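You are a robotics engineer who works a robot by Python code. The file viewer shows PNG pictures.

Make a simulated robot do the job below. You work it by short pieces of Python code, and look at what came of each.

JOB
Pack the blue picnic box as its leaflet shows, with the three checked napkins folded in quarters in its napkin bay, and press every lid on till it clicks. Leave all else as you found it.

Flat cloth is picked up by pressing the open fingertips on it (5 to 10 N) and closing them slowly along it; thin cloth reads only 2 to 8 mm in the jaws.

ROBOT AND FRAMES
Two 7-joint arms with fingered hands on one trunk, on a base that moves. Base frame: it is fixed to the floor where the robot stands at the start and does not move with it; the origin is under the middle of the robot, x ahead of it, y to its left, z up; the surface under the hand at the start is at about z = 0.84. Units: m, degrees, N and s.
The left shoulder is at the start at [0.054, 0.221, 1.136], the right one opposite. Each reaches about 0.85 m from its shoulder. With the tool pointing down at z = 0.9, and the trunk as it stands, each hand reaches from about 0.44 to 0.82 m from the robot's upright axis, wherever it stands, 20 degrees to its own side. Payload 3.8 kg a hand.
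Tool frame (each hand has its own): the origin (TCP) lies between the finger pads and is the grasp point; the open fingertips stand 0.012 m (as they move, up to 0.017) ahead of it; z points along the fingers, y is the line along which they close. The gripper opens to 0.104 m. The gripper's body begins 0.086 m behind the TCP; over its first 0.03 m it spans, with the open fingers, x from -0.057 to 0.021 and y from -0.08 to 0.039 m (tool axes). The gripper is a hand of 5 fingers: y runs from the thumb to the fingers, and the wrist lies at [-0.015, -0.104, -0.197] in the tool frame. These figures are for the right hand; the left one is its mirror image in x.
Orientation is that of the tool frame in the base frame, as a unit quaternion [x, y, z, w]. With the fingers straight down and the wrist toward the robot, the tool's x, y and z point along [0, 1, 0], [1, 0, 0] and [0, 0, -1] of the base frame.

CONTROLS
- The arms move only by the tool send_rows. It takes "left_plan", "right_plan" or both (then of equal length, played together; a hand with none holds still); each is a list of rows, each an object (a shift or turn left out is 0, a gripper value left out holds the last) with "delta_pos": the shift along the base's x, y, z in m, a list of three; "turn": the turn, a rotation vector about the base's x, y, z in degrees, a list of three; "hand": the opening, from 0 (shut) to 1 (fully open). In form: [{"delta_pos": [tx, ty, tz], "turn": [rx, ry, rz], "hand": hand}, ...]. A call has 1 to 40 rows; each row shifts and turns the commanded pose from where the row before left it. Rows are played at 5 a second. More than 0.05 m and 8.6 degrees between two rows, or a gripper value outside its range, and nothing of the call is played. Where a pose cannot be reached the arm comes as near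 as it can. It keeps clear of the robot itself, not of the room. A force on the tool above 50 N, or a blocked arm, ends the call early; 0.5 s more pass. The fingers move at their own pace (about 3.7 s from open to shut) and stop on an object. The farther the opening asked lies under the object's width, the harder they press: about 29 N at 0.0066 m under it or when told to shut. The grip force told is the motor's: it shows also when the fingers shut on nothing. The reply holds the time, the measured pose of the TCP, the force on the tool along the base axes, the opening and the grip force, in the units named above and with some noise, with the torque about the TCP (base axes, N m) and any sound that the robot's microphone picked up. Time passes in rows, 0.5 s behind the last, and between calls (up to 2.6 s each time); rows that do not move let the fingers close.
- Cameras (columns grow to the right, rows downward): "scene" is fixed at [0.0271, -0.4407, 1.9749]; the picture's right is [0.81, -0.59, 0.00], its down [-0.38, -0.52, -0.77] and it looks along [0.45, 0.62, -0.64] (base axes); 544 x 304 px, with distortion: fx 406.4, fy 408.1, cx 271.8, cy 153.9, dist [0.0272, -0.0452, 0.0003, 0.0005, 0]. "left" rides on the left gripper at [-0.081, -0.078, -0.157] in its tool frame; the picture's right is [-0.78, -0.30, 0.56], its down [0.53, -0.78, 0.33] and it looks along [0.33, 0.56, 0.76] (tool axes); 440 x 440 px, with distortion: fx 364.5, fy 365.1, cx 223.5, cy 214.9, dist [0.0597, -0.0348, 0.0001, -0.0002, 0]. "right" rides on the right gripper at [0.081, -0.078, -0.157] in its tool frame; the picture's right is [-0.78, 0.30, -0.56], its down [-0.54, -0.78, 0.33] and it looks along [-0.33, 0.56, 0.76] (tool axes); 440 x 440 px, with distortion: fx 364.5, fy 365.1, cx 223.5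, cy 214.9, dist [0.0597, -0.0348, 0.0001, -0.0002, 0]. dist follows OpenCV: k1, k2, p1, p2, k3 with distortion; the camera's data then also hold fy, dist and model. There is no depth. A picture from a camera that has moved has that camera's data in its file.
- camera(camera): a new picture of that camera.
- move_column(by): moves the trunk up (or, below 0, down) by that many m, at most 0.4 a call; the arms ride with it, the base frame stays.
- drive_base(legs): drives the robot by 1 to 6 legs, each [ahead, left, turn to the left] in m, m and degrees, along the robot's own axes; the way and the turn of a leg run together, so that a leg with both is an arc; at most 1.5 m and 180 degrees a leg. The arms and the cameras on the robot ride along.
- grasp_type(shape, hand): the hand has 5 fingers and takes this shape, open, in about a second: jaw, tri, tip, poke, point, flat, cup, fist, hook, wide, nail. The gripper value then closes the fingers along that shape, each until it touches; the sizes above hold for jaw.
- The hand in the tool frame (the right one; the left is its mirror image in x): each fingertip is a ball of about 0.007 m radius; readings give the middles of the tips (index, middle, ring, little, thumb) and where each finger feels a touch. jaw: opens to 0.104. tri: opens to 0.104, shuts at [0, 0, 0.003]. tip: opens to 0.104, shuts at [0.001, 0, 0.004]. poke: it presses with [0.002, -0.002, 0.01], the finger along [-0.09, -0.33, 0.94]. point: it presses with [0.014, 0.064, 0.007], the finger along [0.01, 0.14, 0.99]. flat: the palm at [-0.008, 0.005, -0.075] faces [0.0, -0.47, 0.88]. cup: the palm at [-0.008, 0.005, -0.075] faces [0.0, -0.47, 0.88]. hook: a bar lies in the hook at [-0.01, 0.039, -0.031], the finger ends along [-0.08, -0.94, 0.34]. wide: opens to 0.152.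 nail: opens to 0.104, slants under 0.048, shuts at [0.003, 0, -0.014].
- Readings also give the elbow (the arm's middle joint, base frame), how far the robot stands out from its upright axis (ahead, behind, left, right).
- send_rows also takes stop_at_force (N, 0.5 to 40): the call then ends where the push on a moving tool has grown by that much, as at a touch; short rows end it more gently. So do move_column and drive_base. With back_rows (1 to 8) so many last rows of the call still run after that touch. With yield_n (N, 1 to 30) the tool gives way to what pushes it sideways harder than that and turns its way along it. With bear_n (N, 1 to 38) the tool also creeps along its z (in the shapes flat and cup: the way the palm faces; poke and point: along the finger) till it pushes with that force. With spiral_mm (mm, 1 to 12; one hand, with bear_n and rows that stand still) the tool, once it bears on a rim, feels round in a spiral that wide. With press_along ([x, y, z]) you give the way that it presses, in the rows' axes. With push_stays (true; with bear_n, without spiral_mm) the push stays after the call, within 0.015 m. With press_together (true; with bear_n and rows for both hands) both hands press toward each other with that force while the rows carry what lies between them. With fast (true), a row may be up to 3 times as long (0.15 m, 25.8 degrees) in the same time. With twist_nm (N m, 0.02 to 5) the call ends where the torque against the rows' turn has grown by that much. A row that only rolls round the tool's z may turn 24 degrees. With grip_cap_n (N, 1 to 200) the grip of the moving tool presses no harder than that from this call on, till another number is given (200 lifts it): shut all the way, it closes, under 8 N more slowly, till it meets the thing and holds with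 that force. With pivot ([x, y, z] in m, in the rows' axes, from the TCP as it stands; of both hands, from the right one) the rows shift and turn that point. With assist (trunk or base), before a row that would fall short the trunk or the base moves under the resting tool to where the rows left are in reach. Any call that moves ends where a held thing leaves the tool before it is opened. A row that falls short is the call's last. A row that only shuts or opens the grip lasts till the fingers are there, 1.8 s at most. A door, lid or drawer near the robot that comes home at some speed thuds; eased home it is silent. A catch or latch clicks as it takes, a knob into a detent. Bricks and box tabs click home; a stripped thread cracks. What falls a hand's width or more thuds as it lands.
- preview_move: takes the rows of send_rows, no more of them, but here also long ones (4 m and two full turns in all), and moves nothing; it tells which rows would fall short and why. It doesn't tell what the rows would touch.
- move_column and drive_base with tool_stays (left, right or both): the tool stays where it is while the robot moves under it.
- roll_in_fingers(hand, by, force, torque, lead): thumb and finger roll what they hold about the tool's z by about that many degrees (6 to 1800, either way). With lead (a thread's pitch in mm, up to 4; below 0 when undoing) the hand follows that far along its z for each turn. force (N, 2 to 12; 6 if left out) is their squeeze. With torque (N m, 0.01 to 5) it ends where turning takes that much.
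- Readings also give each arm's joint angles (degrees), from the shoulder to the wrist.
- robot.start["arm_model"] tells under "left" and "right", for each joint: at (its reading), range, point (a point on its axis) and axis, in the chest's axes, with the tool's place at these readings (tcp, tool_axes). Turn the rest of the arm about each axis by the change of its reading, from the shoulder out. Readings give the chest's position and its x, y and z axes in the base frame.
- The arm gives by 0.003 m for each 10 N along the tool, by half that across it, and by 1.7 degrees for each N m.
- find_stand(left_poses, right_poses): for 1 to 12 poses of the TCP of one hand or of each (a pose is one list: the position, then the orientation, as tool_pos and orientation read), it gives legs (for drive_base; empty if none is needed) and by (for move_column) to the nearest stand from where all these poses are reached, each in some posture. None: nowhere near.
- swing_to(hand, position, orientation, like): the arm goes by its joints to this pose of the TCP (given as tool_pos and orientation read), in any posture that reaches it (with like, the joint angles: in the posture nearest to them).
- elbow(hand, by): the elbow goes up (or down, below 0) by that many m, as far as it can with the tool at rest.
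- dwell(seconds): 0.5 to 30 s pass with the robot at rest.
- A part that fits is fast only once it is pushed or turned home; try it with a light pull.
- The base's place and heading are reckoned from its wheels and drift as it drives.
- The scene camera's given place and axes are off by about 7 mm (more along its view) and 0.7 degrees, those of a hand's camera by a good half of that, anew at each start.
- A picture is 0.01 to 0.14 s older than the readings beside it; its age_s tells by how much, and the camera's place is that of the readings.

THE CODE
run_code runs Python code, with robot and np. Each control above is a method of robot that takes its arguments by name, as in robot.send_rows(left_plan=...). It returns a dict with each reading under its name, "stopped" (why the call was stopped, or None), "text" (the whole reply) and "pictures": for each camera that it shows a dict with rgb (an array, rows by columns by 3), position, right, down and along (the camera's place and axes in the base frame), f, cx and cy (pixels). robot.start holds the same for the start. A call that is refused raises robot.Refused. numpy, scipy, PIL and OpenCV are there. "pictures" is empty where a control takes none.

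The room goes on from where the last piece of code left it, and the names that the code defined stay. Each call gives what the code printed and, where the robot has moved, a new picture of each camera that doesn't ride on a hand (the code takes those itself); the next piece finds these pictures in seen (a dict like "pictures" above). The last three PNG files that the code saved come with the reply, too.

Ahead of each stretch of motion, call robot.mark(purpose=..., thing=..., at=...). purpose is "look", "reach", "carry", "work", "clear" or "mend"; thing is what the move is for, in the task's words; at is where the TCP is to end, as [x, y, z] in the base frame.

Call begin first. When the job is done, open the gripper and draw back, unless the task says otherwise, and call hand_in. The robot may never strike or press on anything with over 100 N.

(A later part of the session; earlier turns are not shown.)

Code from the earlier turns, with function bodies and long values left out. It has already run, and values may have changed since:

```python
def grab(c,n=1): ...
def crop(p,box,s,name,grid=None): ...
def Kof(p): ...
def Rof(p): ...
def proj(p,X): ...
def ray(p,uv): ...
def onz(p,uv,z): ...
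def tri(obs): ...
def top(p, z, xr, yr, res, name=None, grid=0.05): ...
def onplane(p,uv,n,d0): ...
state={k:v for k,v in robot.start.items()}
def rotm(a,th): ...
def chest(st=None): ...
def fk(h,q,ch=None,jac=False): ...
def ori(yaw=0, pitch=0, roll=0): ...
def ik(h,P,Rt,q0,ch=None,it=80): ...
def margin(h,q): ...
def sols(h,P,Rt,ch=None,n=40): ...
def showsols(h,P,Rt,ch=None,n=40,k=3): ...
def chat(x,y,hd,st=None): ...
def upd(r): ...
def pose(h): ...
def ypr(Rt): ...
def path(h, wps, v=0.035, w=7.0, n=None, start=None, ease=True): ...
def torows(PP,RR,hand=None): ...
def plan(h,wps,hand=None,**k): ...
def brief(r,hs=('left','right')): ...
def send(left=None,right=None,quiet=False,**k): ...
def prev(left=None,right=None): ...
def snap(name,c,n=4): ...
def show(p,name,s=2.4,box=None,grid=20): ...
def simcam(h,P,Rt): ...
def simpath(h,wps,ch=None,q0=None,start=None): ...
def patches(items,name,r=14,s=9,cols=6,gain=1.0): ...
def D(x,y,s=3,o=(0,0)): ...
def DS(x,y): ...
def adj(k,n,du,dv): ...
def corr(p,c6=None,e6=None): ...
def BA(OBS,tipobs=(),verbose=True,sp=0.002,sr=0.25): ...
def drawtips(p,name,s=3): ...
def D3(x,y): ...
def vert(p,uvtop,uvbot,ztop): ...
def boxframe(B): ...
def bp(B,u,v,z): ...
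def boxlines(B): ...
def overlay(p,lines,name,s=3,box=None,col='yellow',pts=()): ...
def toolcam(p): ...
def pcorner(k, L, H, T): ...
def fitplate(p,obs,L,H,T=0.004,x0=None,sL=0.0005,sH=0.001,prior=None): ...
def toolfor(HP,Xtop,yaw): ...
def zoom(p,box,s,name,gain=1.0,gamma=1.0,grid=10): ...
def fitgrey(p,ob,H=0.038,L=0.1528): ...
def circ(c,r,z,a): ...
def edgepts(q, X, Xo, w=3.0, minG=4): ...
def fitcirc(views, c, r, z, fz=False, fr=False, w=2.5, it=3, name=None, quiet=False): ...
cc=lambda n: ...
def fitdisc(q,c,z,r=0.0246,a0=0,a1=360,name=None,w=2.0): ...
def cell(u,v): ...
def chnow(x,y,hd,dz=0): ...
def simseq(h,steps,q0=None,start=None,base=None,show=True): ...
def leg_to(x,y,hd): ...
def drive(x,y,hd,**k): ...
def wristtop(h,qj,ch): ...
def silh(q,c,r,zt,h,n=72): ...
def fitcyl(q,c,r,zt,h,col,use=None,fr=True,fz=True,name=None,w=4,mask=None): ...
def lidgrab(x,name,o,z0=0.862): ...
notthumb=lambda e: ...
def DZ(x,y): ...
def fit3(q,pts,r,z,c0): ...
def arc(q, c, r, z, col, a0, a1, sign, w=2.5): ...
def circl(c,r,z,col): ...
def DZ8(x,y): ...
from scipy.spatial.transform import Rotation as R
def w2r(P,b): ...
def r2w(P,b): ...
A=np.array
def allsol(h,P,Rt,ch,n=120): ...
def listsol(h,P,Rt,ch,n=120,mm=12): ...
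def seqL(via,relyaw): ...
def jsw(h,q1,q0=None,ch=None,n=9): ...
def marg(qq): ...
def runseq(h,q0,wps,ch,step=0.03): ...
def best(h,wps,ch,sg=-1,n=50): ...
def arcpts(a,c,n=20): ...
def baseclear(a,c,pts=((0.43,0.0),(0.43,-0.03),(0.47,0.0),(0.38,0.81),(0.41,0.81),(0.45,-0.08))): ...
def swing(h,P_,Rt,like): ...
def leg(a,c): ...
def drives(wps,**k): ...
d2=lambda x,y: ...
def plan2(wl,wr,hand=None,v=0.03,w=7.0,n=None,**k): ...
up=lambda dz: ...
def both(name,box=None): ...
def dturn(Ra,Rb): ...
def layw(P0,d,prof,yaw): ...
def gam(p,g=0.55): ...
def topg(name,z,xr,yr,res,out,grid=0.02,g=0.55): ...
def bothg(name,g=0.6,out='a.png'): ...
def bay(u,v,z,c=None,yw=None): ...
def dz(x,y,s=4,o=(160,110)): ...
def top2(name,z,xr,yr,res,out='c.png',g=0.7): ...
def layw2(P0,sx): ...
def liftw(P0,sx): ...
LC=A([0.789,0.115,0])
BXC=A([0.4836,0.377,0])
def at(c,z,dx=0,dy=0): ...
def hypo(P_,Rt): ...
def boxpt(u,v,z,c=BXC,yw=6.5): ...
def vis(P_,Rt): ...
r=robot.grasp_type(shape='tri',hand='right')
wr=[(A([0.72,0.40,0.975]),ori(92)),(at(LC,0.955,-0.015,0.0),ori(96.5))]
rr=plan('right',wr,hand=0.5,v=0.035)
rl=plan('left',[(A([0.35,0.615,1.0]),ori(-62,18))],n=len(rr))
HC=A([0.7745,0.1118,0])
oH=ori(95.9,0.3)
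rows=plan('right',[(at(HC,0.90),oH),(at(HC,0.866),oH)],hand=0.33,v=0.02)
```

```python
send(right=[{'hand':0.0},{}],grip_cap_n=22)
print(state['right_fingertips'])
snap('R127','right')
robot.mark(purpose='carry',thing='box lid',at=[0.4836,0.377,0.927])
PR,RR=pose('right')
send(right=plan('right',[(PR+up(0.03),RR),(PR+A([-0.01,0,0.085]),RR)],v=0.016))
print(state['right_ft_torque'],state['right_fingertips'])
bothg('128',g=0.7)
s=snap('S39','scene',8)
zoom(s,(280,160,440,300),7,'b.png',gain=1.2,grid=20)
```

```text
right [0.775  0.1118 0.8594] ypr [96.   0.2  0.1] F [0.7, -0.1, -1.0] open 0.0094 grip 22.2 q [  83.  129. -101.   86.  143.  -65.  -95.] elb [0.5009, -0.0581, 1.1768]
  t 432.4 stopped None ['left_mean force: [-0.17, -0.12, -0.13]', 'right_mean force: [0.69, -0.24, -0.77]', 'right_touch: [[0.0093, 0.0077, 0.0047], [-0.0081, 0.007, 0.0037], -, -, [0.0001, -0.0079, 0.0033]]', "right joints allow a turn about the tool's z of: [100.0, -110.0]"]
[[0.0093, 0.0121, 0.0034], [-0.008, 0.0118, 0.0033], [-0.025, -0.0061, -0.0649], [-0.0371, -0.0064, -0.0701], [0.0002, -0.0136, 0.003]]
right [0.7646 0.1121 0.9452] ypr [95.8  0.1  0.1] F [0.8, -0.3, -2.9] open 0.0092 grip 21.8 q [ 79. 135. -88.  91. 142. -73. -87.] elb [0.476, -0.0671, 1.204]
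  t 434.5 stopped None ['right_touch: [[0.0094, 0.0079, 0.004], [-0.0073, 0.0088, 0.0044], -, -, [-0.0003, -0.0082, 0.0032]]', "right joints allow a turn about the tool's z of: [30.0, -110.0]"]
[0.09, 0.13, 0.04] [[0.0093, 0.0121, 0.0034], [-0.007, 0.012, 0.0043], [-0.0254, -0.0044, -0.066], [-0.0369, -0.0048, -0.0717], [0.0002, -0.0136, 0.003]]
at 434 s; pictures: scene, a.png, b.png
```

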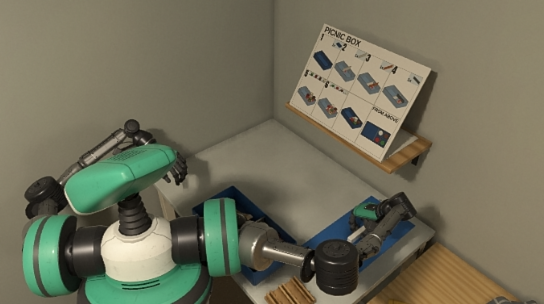

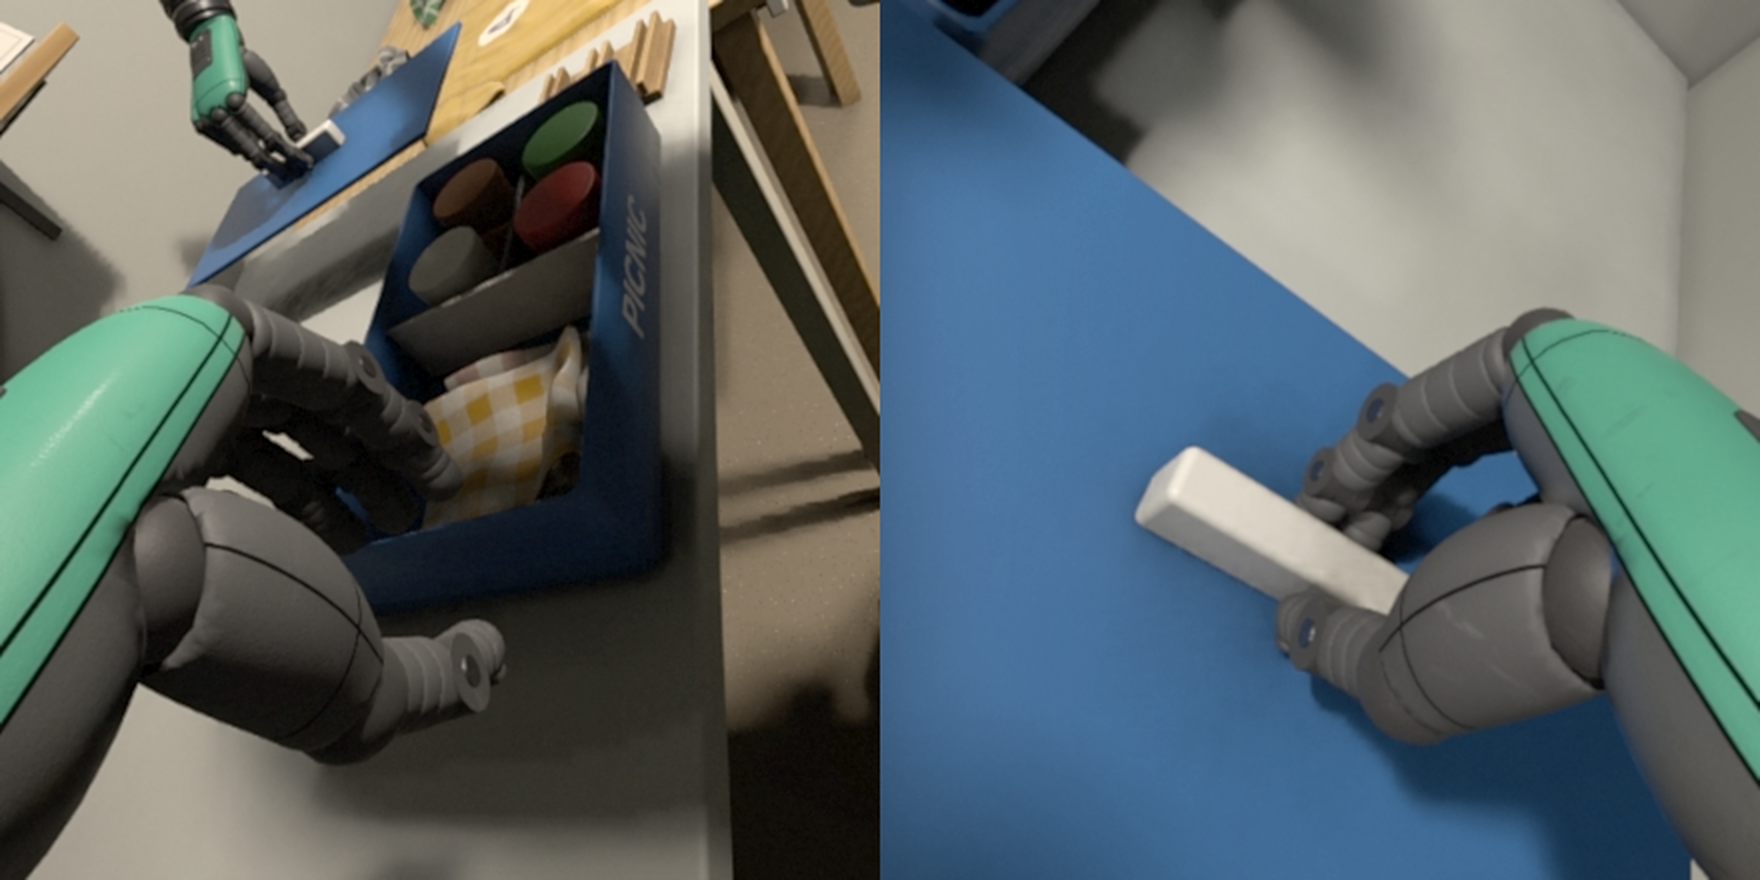

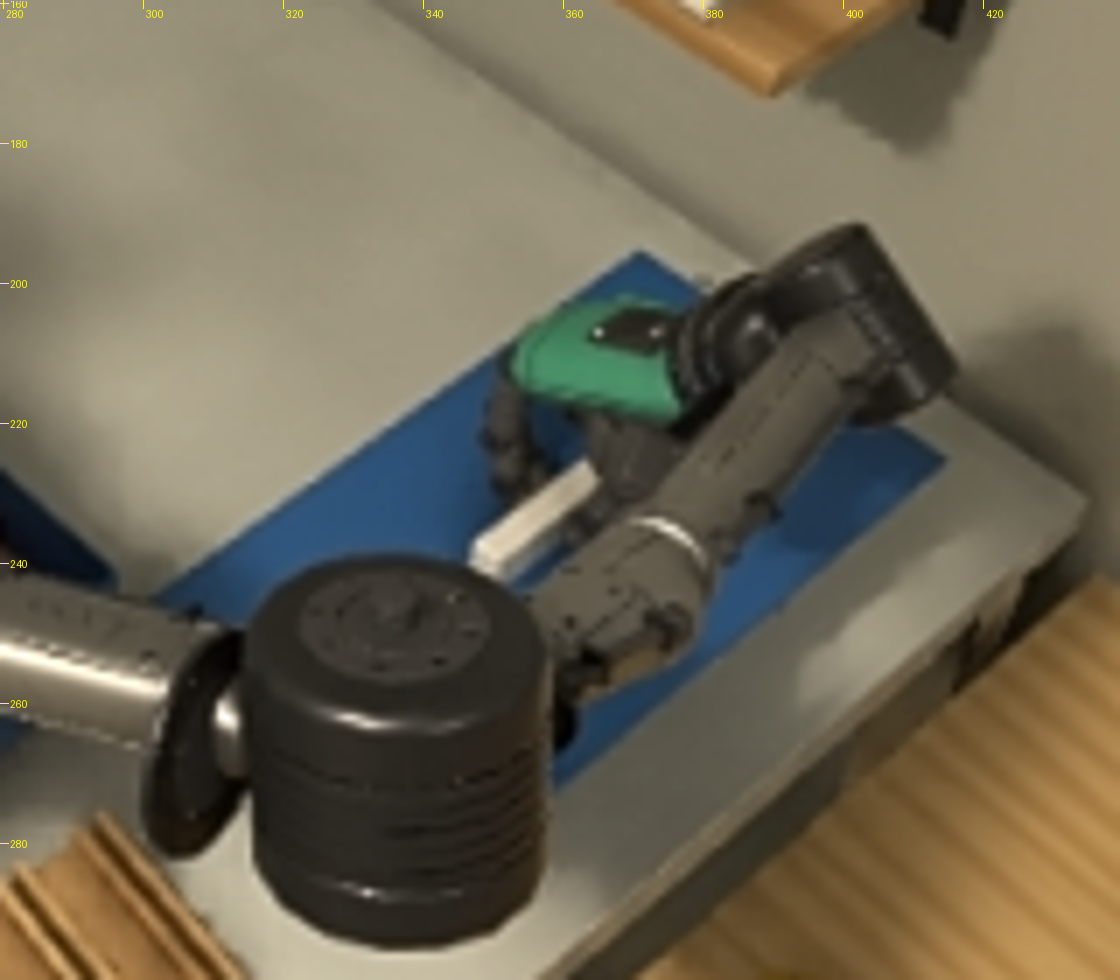

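```python
print(pose('right')); print(ypr(pose('right')[1]) )
print(BXC)
```

```text
<lambda> (dz)
(array([0.7646, 0.1121, 0.9452]), array([[-0.9948, -0.1018, -0.0021],
       [-0.1018,  0.9948,  0.0019],
       [ 0.0019,  0.0021, -1.    ]]))
[95.8448  0.1202  0.1086]
[0.4836 0.377  0.    ]
at 434 s; pictures: none, as the robot has not moved
```

```python
wps=[(A([0.68,0.26,0.95]),ori(140)),(A([0.56,0.36,0.95]),ori(180)),(A([0.4836,0.377,0.95]),ori(186.5))]
rows=plan('right',wps)
print(len(rows)); 
for r in rows: print(r)
print(prev(right=rows))
p=snap('S40','scene')
from PIL import Image
Image.fromarray(p['rgb'].astype(np.uint8)).resize((1632,912),Image.LANCZOS).save('s.png')
bothg('129')
```

```text
17
{'delta_pos': [-0.0031797990073042515, 0.008674517993033232, 0.00037995596854345504], 'turn': [-0.002956651870084379, -0.008123334250245156, 2.2982182028219045]}
{'delta_pos': [-0.007359123936634848, 0.018259201541266284, 0.000800891409030835], 'turn': [-0.006335682578752324, -0.017407144821953987, 4.924753291761225]}
{'delta_pos': [-0.010895274428842527, 0.023622242012610317, 0.001012068786652387], 'turn': [-0.008447576771669747, -0.023209526429272, 6.566337722348303]}
{'delta_pos': [-0.012023080769294037, 0.022757572470569004, 0.0009070450538503083], 'turn': [-0.008447576771669742, -0.023209526429271966, 6.566337722348304]}
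{'delta_pos': [-0.013030851412580646, 0.02185147854593089, 0.0007570018831519754], 'turn': [-0.008447576771669739, -0.023209526429271977, 6.566337722348303]}
{'delta_pos': [-0.013918586358702578, 0.020903960238695868, 0.0005619392745571661], 'turn': [-0.00844757677166974, -0.023209526429271966, 6.56633772234831]}
{'delta_pos': [-0.014686285607659721, 0.019915017548864017, 0.00032185722806621353], 'turn': [-0.008447576771669737, -0.023209526429271977, 6.566337722348303]}
{'delta_pos': [-0.015365815943418126, 0.019006889155748774, 5.924039614757515e-05], 'turn': [-0.004963676301197019, -0.014608273557664217, 6.5663551524640384]}
{'delta_pos': [-0.016361002030367278, 0.019105288439082935, 0.0], 'turn': [0.0, 0.0, 6.566384174536594]}
{'delta_pos': [-0.0176319275976492, 0.01883229476023829, 0.0], 'turn': [0.0, 0.0, 6.56638417453658]}
{'delta_pos': [-0.019111871714780237, 0.017803512493895612, 0.0], 'turn': [0.0, 0.0, 6.566384174536608]}
{'delta_pos': [-0.02080083438175906, 0.01601894164005524, 0.0], 'turn': [0.0, 0.0, 6.56638417453658]}
{'delta_pos': [-0.022698815598587108, 0.013478582198716837, 0.0], 'turn': [0.0, 0.0, 6.5663841745366]}
{'delta_pos': [-0.025041063446100464, 0.010273315258014781, 0.0], 'turn': [-0.0, -0.0, 5.476213469224261]}
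{'delta_pos': [-0.03068429156724184, 0.008007083304477136, 0.0], 'turn': [0.0, 0.0, 2.7266071592364094]}
{'delta_pos': [-0.025812878100373915, 0.004659132200399763, 0.0], 'turn': [0.0, 0.0, 2.0449553694273246]}
{'delta_pos': [-0.012398498098704136, 0.0017309701984010162, 0.0], 'turn': [0.0, 0.0, 0.9543125057327447]}
every row is in reach
True
at 434 s; pictures: scene, s.png, a.png
```

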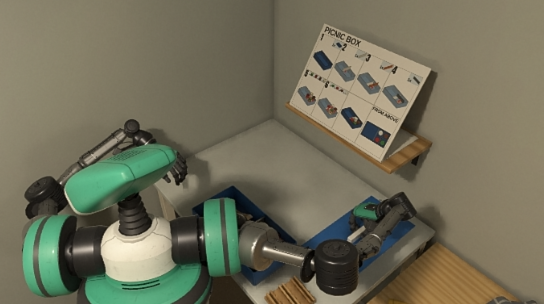

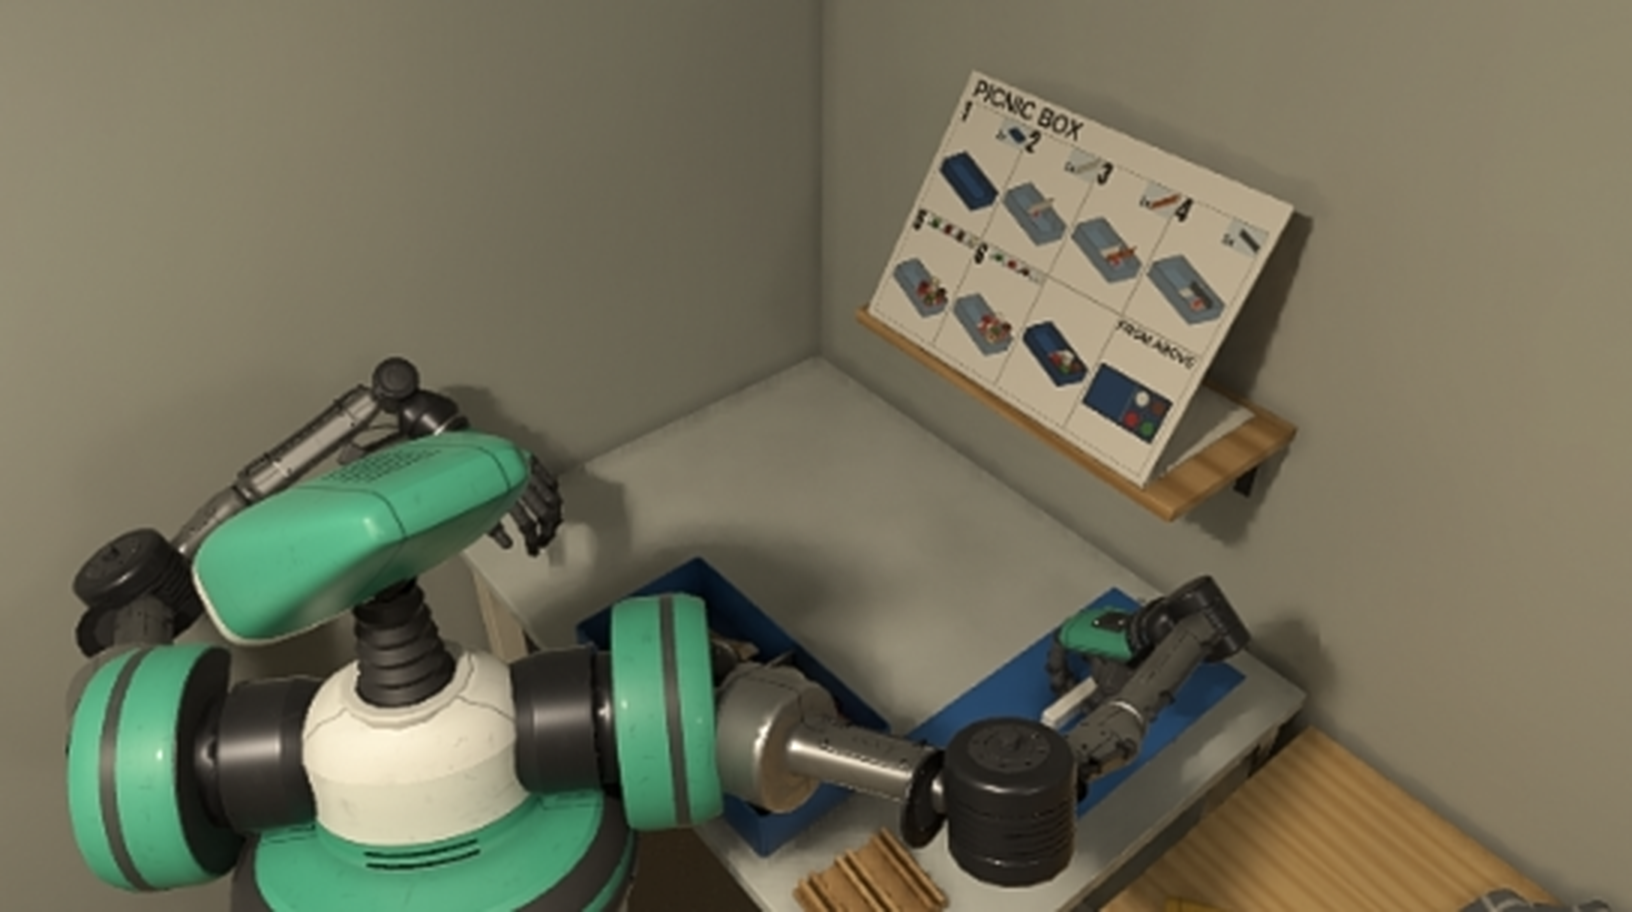

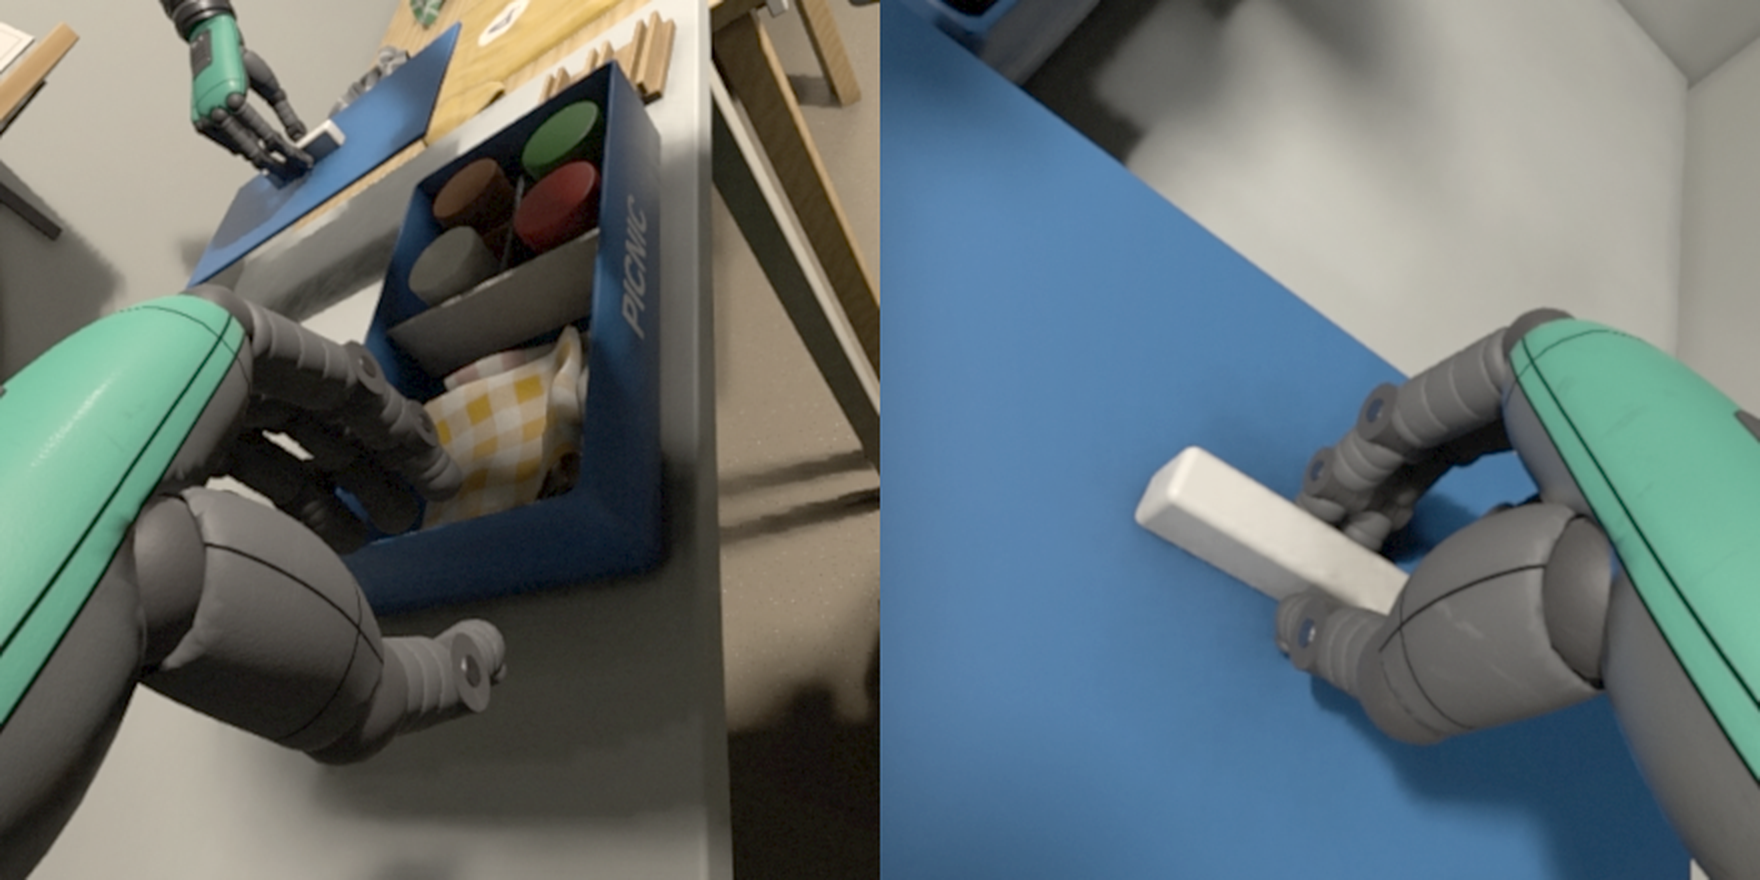

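```python
robot.mark(purpose='carry',thing='box lid',at=[0.4836,0.377,0.929])
wps=[(A([0.68,0.26,0.952]),ori(140)),(A([0.56,0.36,0.950]),ori(180)),(A([0.4836,0.377,0.942]),ori(186.5))]
rows=plan('right',wps)
r=send(right=rows)
bothg('130')
```

```text
right [0.484  0.3772 0.9419] ypr [-173.5   -0.    -0.3] F [0.6, -0.1, -2.7] open 0.0088 grip 21.9 q [ 74.  93. -66. 129. 128. -86. -88.] elb [0.6171, 0.0752, 1.1459]
  t 438.3 stopped None ['right_touch: [[0.0103, 0.0079, 0.0041], [-0.0096, 0.0072, 0.0042], -, -, [0.0008, -0.0096, 0.0029]]', "right joints allow a turn about the tool's z of: [50.0, -120.0]"]
at 438 s; pictures: scene, a.png
```

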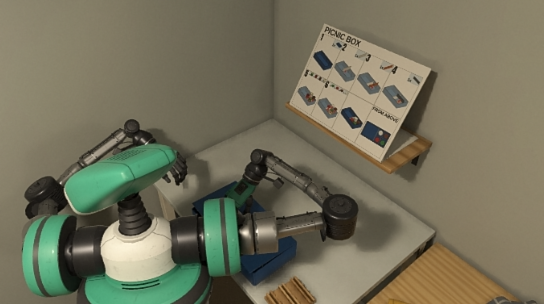

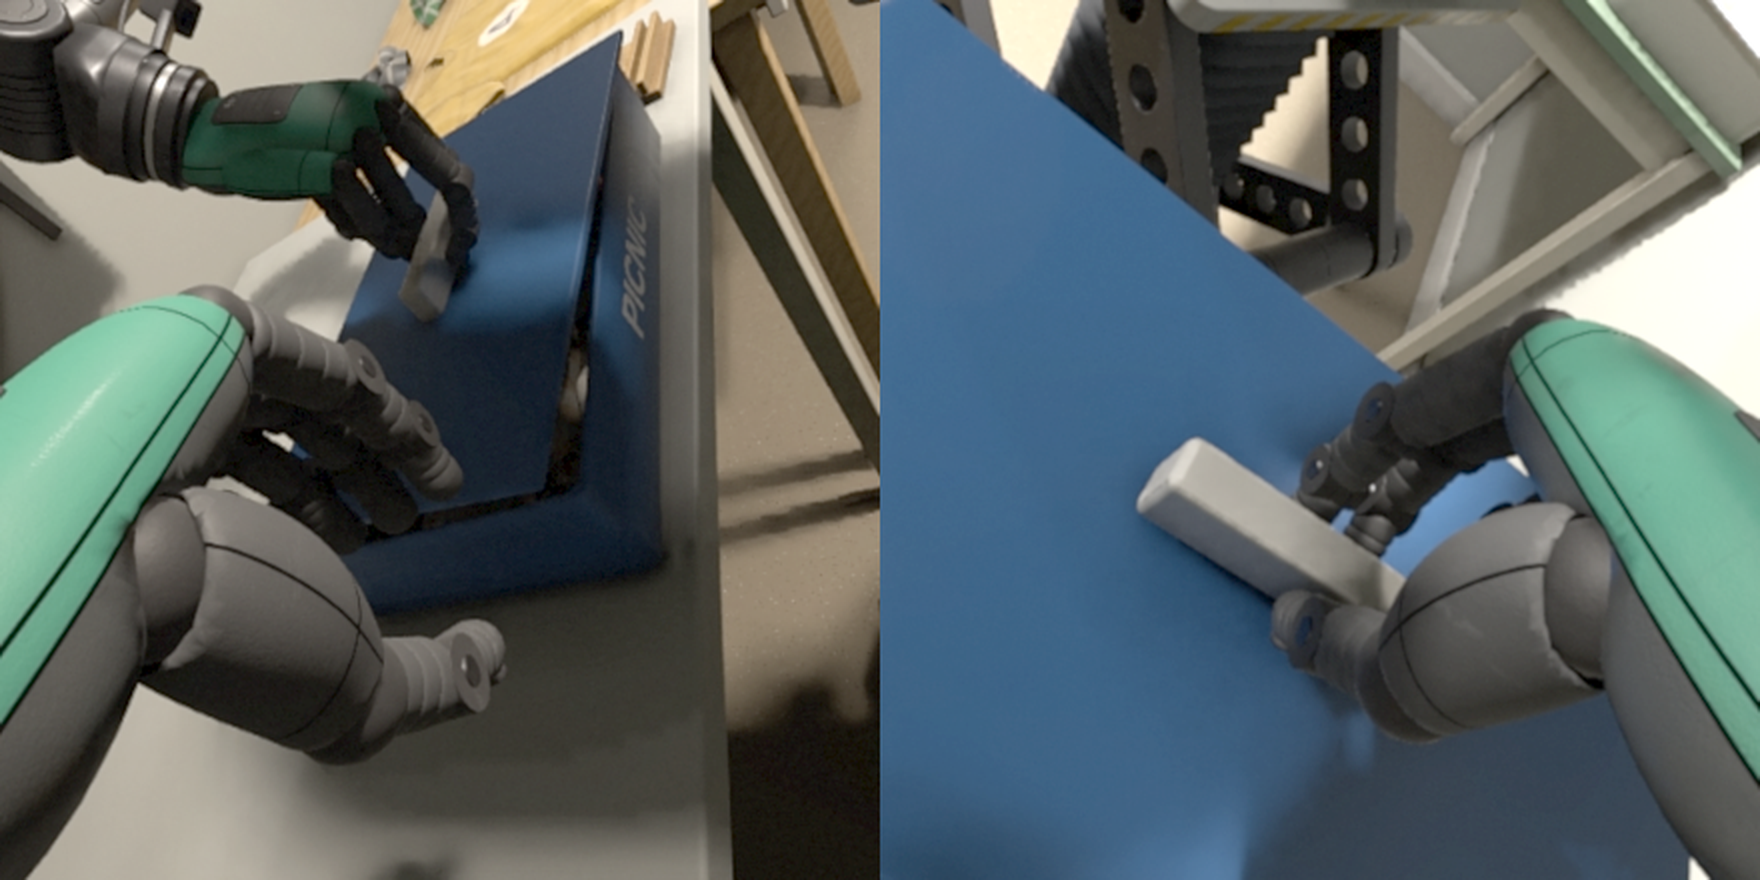

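```python
L0=cc('L129'); L1=cc('L130')
print(type(L1))
zoom(L1,(150,0,380,320),4,'z1.png',gain=1.0,gamma=0.5)
zoom(L0,(150,0,380,320),4,'z0.png',gain=1.0,gamma=0.5)
print(L1['position'],L1['right'],L1['down'],L1['along'])
```

```text
<class 'dict'>
[0.2176 0.685  1.1239] [-0.7381 -0.266  -0.6201] [ 0.1664  0.8189 -0.5493] [ 0.6539 -0.5086 -0.5601]
at 438 s; pictures: z1.png, z0.png
```

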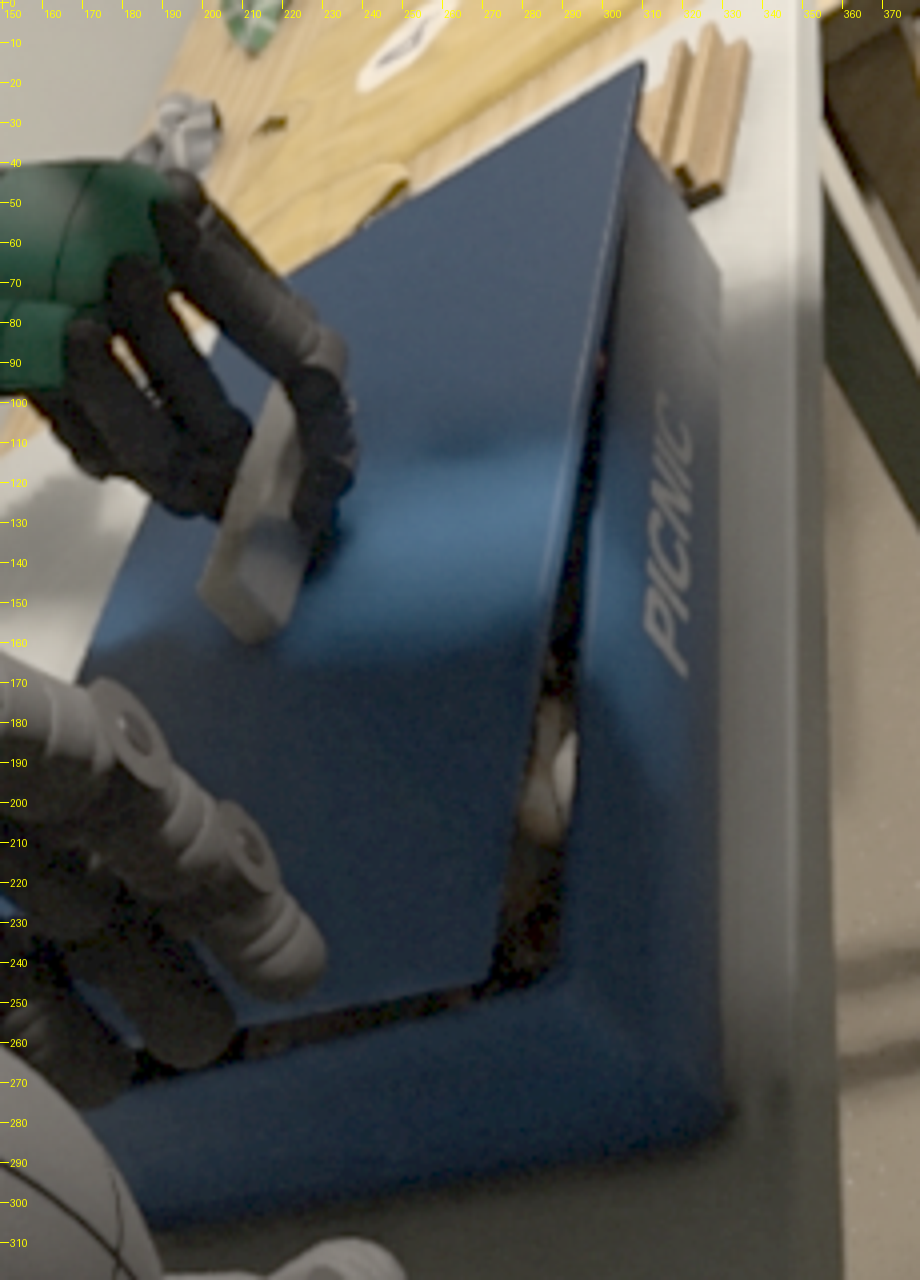

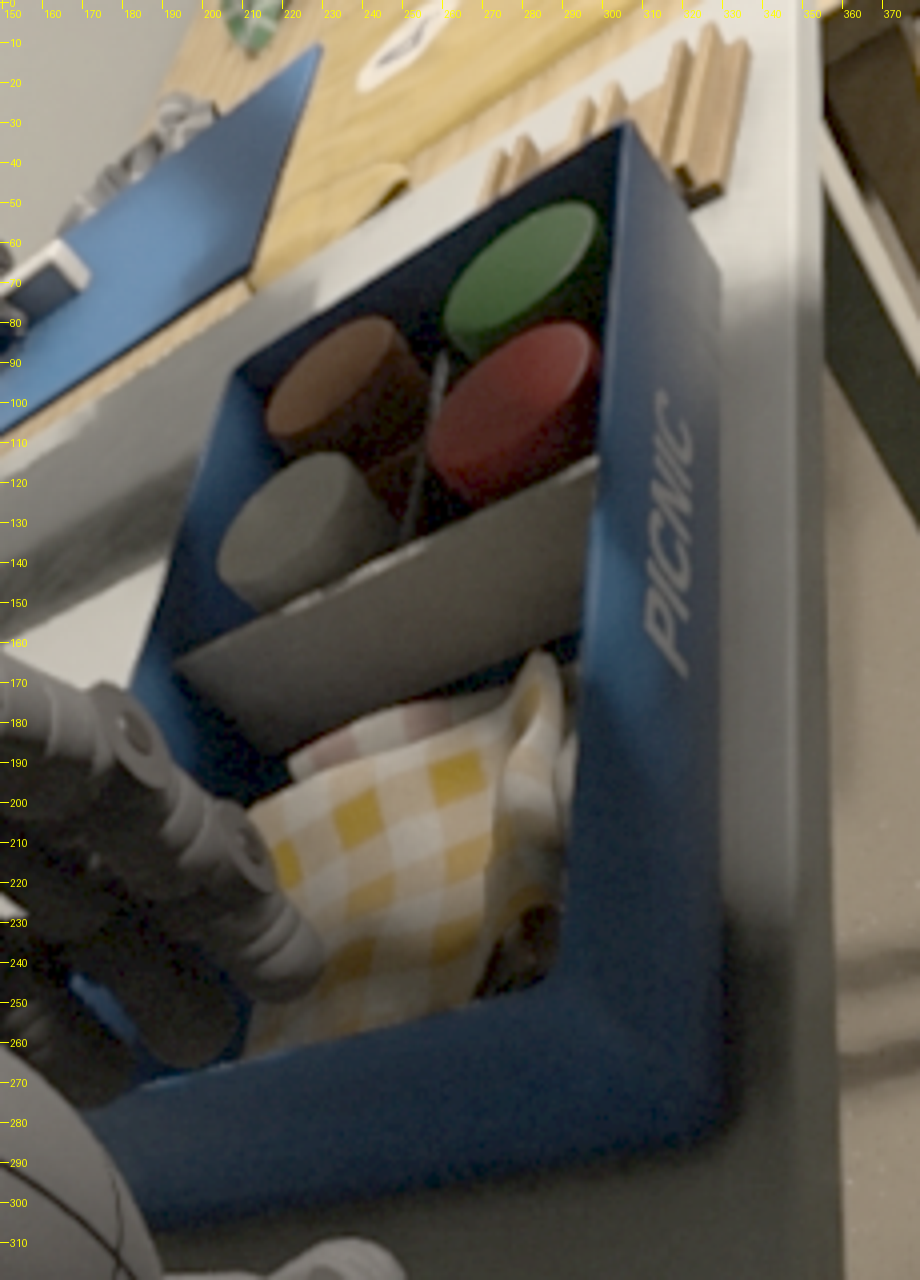

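```python
from scipy.optimize import least_squares
from scipy.ndimage import map_coordinates, gaussian_filter
def Z(x,y): return (150+x/4-0.5+0.125, y/4-0.5+0.125)
import inspect
print(dz(640,62,4,(150,0)), Z(640,62))
# several stills for low noise
L1=snap('L130','left',8)
zoom(L1,(255,200,315,270),14,'z1.png',gain=1.6,gamma=0.5)
zoom(L1,(280,5,330,65),14,'z2.png',gain=1.2,gamma=0.5)
zoom(L0,(280,5,330,65),14,'z0.png',gain=1.2,gamma=0.5)
```

```text
(309.625, 15.125) (309.625, 15.125)
at 438 s; pictures: z1.png, z2.png, z0.png
```

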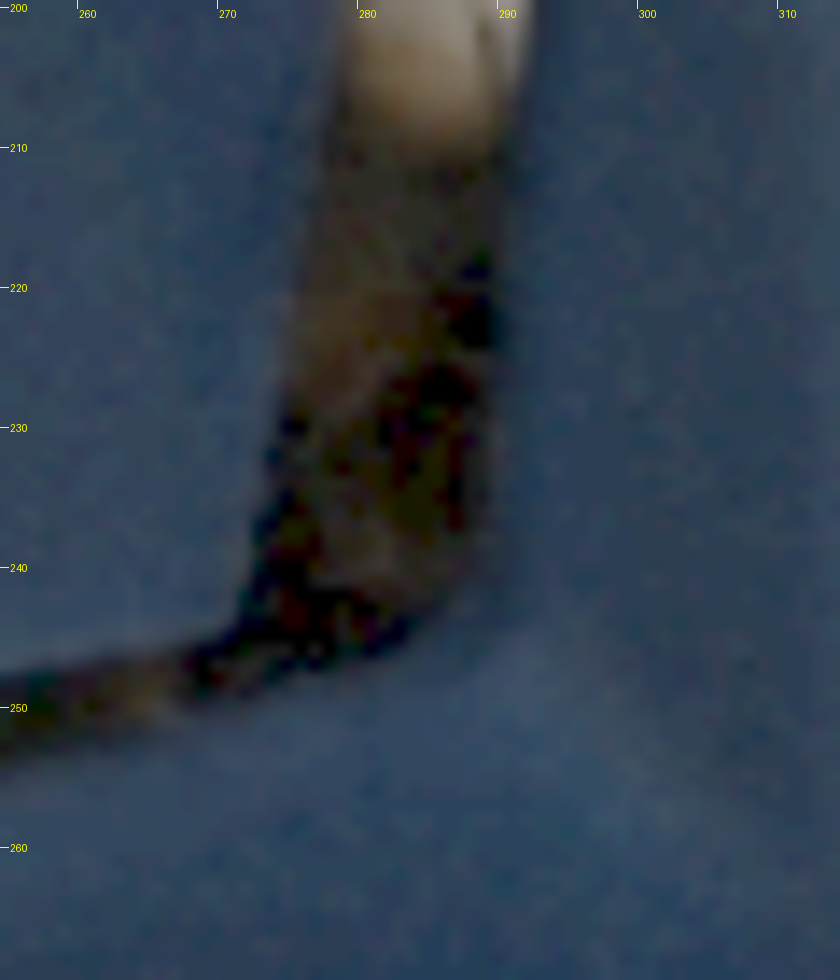

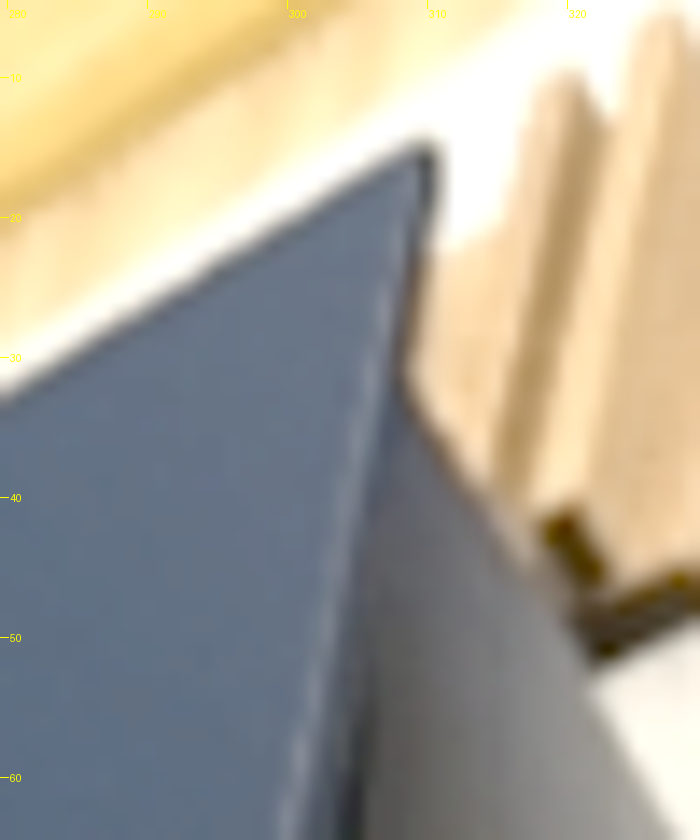

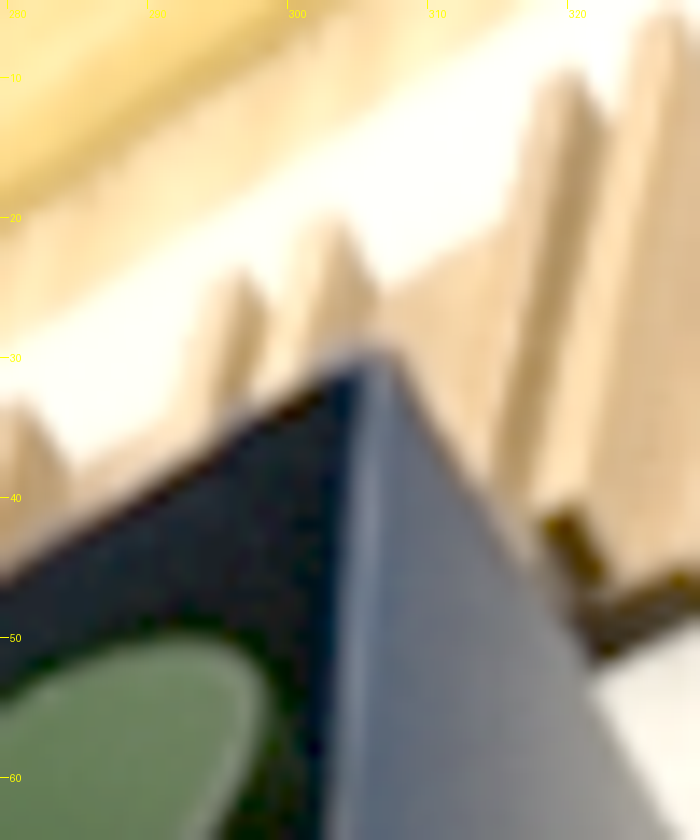

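```python
def edgepts(p,a,b,n=12,w=3.5,chan=None,sign=0):
    im=np.asarray(p['rgb'],float)
    im=np.sqrt(np.clip(im,0,None))
    a=A(a,float);b=A(b,float);d=(b-a)/np.linalg.norm(b-a);nn=A([-d[1],d[0]])
    out=[]
    ts=np.arange(-w,w+.01,0.1)
    for s in np.linspace(0,1,n):
        c=a+(b-a)*s
        prof=np.zeros((len(ts),3))
        for k in np.linspace(-2,2,5):
            P=c+k*d+ts[:,None]*nn
            for j in range(3): prof[:,j]+=map_coordinates(im[...,j],[P[:,1],P[:,0]],order=3)
        if chan=='b': f=prof[:,2]-prof[:,0]; g=np.abs(np.gradient(gaussian_filter(f,5)))
        else: g=np.sqrt(sum(np.gradient(gaussian_filter(prof[:,j],5))**2 for j in range(3)))
        i=np.argmax(g[5:-5])+5
        out.append(c+ts[i]*nn)
    return A(out)
E={}
E['lid_right']=np.vstack([edgepts(L1,Z(625,70),Z(420,196),10),edgepts(L1,Z(345,240),Z(300,267),3)])
E['lid_far']=np.vstack([edgepts(L1,Z(145,520),Z(84,665),8)])
E['lid_left']=edgepts(L1,Z(250,1023),Z(470,985),10,w=2.5,chan='b')
E['lid_near']=np.vstack([edgepts(L1,Z(494,960),Z(540,690),10,w=3,chan='b'),edgepts(L1,Z(552,620),Z(592,400),8,w=2.5)])
E['box_right']=edgepts(L0,Z(440,243),Z(260,358),10,w=2.5)
E['box_right']=np.vstack([E['box_right'],edgepts(L0,Z(600,137),Z(480,215),5,w=2.5)])
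E['box_far']=edgepts(L0,Z(222,400),Z(140,660),12,w=3)
E['box_nearin']=np.vstack([edgepts(L0,Z(560,920),Z(578,690),10,w=3,chan='b'),edgepts(L0,Z(584,620),Z(597,470),6,w=2.5,chan='b'),edgepts(L0,Z(608,290),Z(618,150),6,w=2.0)])
E['box_leftin']=edgepts(L0,Z(230,1062),Z(460,1003),10,w=3,chan='b')
for k,v in E.items():
    z=0.911 if k.startswith('box') else 0.926
    W=A([onz(L1,u,z) for u in v]).reshape(len(v),-1)
    c,s=np.cos(np.radians(6.5)),np.sin(np.radians(6.5))
    U=(W[:,0]-BXC[0])*c+(W[:,1]-BXC[1])*s; V=-(W[:,0]-BXC[0])*s+(W[:,1]-BXC[1])*c
    print(k); print(' u',np.round(U*1000,1)); print(' v',np.round(V*1000,1))
```

```text
lid_right
 u [-82.5 -73.8 -64.8 -55.6 -46.2 -36.6 -26.6 -16.6  -6.1   4.7  41.6  53.2  65.2]
 v [-193.3 -193.7 -194.8 -195.6 -196.4 -197.2 -198.4 -198.8 -200.1 -201.3 -205.3 -206.1 -206.9]
lid_far
 u [113.3 114.3 115.  116.3 116.7 117.  117.1 117.4]
 v [-79.9 -68.8 -57.7 -47.3 -36.4 -25.7 -15.   -4.8]
lid_left
 u [-10.3 -17.7 -25.  -32.2 -38.8 -45.6 -52.5 -58.6 -64.6 -70.8]
 v [172.9 173.1 173.8 174.3 174.1 174.8 176.2 175.9 175.8 176.6]
lid_near
 u [-76.6 -76.6 -75.1 -76.1 -76.4 -76.8 -77.2 -78.4 -78.4 -78.7 -80.2 -80.6 -81.4 -82.1 -82.4 -83.  -83.8 -84.4]
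 v [171.5 164.1 155.7 148.2 140.2 132.  123.5 115.3 106.1  96.8  74.5  63.7  52.8  41.6  29.5  17.4   4.9  -8.2]
box_right
 u [  4.9  14.2  23.8  33.6  43.5  53.7  64.3  75.1  85.9  97.3 -64.5 -52.4 -39.7 -26.9 -13.8]
 v [-192.3 -192.2 -192.1 -191.9 -191.7 -191.6 -191.8 -192.  -191.8 -192.  -193.1 -193.1 -193.4 -193.  -192.6]
box_far
 u [110.6 109.5 107.9 106.9 106.8 109.2 109.6 108.3 107.6 107.4 107.3 107.9]
 v [-169.1 -152.3 -135.5 -119.8 -105.4  -93.5  -80.2  -65.9  -52.4  -39.8  -27.4  -16. ]
box_nearin
 u [-81.1 -80.8 -81.1 -80.2 -80.9 -81.3 -81.4 -81.2 -79.5 -76.8 -77.8 -77.4 -77.6 -77.5 -78.9 -78.9 -75.8 -76.2 -75.6 -75.2 -74.6 -74.3]
 v [ 153.   146.1  139.3  131.8  124.8  117.5  109.9  101.8   92.8   83.    59.2   47.9   36.7   24.9   13.7    1.2  -87.6 -102.6 -119.1 -136.1 -154.
 -172.3]
box_leftin
 u [ 11.9   1.9  -6.  -14.4 -22.1 -29.6 -37.  -44.  -50.7 -57.4]
 v [166.4 169.2 168.8 169.8 169.7 169.8 169.9 169.8 169.1 168.9]
at 438 s; pictures: none, as the robot has not moved
```

```python
def rays(p,uvs):
    C=A(p['position'],float)
    W=A([np.ravel(onz(p,u,0.9)) for u in uvs]); D=W-C
    return C,D/np.linalg.norm(D,axis=1)[:,None]
def linres(p,uvs,P0,P1):
    C,D=rays(p,uvs)
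    n=np.cross(P0-C,P1-C); n/=np.linalg.norm(n)
    return D@n*364.5
_RC={}
def linres_c(key,p,uvs,P0,P1):
    if key not in _RC: _RC[key]=rays(p,uvs)
    C,D=_RC[key]
    n=np.cross(P0-C,P1-C); n/=np.linalg.norm(n)
    return D@n*364.5
def frame(x): return A(x[:3]), R.from_euler('zyx',x[3:6],degrees=True).as_matrix() if False else (R.from_euler('z',x[3],degrees=True)*R.from_euler('xy',x[4:6],degrees=True)).as_matrix()
hw,hl=0.092,0.177
def boxres(x,tl=0.02,wall=0.003):
    c,M=frame(x); T=lambda u,v,z=0:c+M@A([u,v,z])
    r=[linres_c('br',L0,E['box_right'],T(-1,-hl),T(1,-hl)),
       linres_c('bf',L0,E['box_far'],T(hw,-1),T(hw,1)),
       linres_c('bn',L0,E['box_nearin'],T(-hw+wall,-1),T(-hw+wall,1)),
       linres_c('bl',L0,E['box_leftin'],T(-1,hl-wall),T(1,hl-wall)), A(x[4:6])*tl]
    return np.concatenate(r)
def lidres(x,tl=0.02):
    c,M=frame(x); T=lambda u,v,z=0:c+M@A([u,v,z])
    r=[linres_c('lr',L1,E['lid_right'],T(-1,-hl,.004),T(1,-hl,.004)),
       linres_c('lf',L1,E['lid_far'],T(hw,-1,.004),T(hw,1,.004)),
       linres_c('ln',L1,E['lid_near'],T(-hw,-1),T(-hw,1)),
       linres_c('ll',L1,E['lid_left'],T(-1,hl),T(1,hl)), A(x[4:6])*tl]
    return np.concatenate(r)
for tl in (0.02,2,20):
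    sb=least_squares(boxres,[0.4836,0.377,0.911,6.5,0,0],loss='soft_l1',f_scale=0.4,kwargs=dict(tl=tl),x_scale=[.001]*3+[.3]*3)
    sl=least_squares(lidres,[0.4836,0.377,0.924,6.5,0,0],loss='soft_l1',f_scale=0.4,kwargs=dict(tl=tl),x_scale=[.001]*3+[.3]*3)
    print(tl,'box',np.round(sb.x,4),round(sb.fun.std(),2)); print('   lid',np.round(sl.x,4),round(sl.fun.std(),2))
R0=cc('R129');R1=snap('R130','right',8)
zoom(R0,(0,0,440,440),2,'z0.png',gamma=0.6,grid=50);zoom(R1,(0,0,440,440),2,'z1.png',gamma=0.6,grid=50)
```

```text
0.02 box [ 0.4896  0.3767  0.9093  7.3942 -0.2587 -0.2091] 0.65
   lid [ 0.4881  0.3776  0.9323  3.7815  0.3439 -1.0769] 0.33
2 box [ 0.4888  0.3775  0.9101  7.4569 -0.1406 -0.0877] 0.66
   lid [ 0.4881  0.3776  0.9323  3.8012  0.3327 -1.0187] 0.44
20 box [ 0.488   0.3785  0.9109  7.525  -0.0034 -0.0004] 0.67
   lid [ 0.488   0.377   0.9314  3.7663  0.0165 -0.0246] 0.78
at 438 s; pictures: z0.png, z1.png
```

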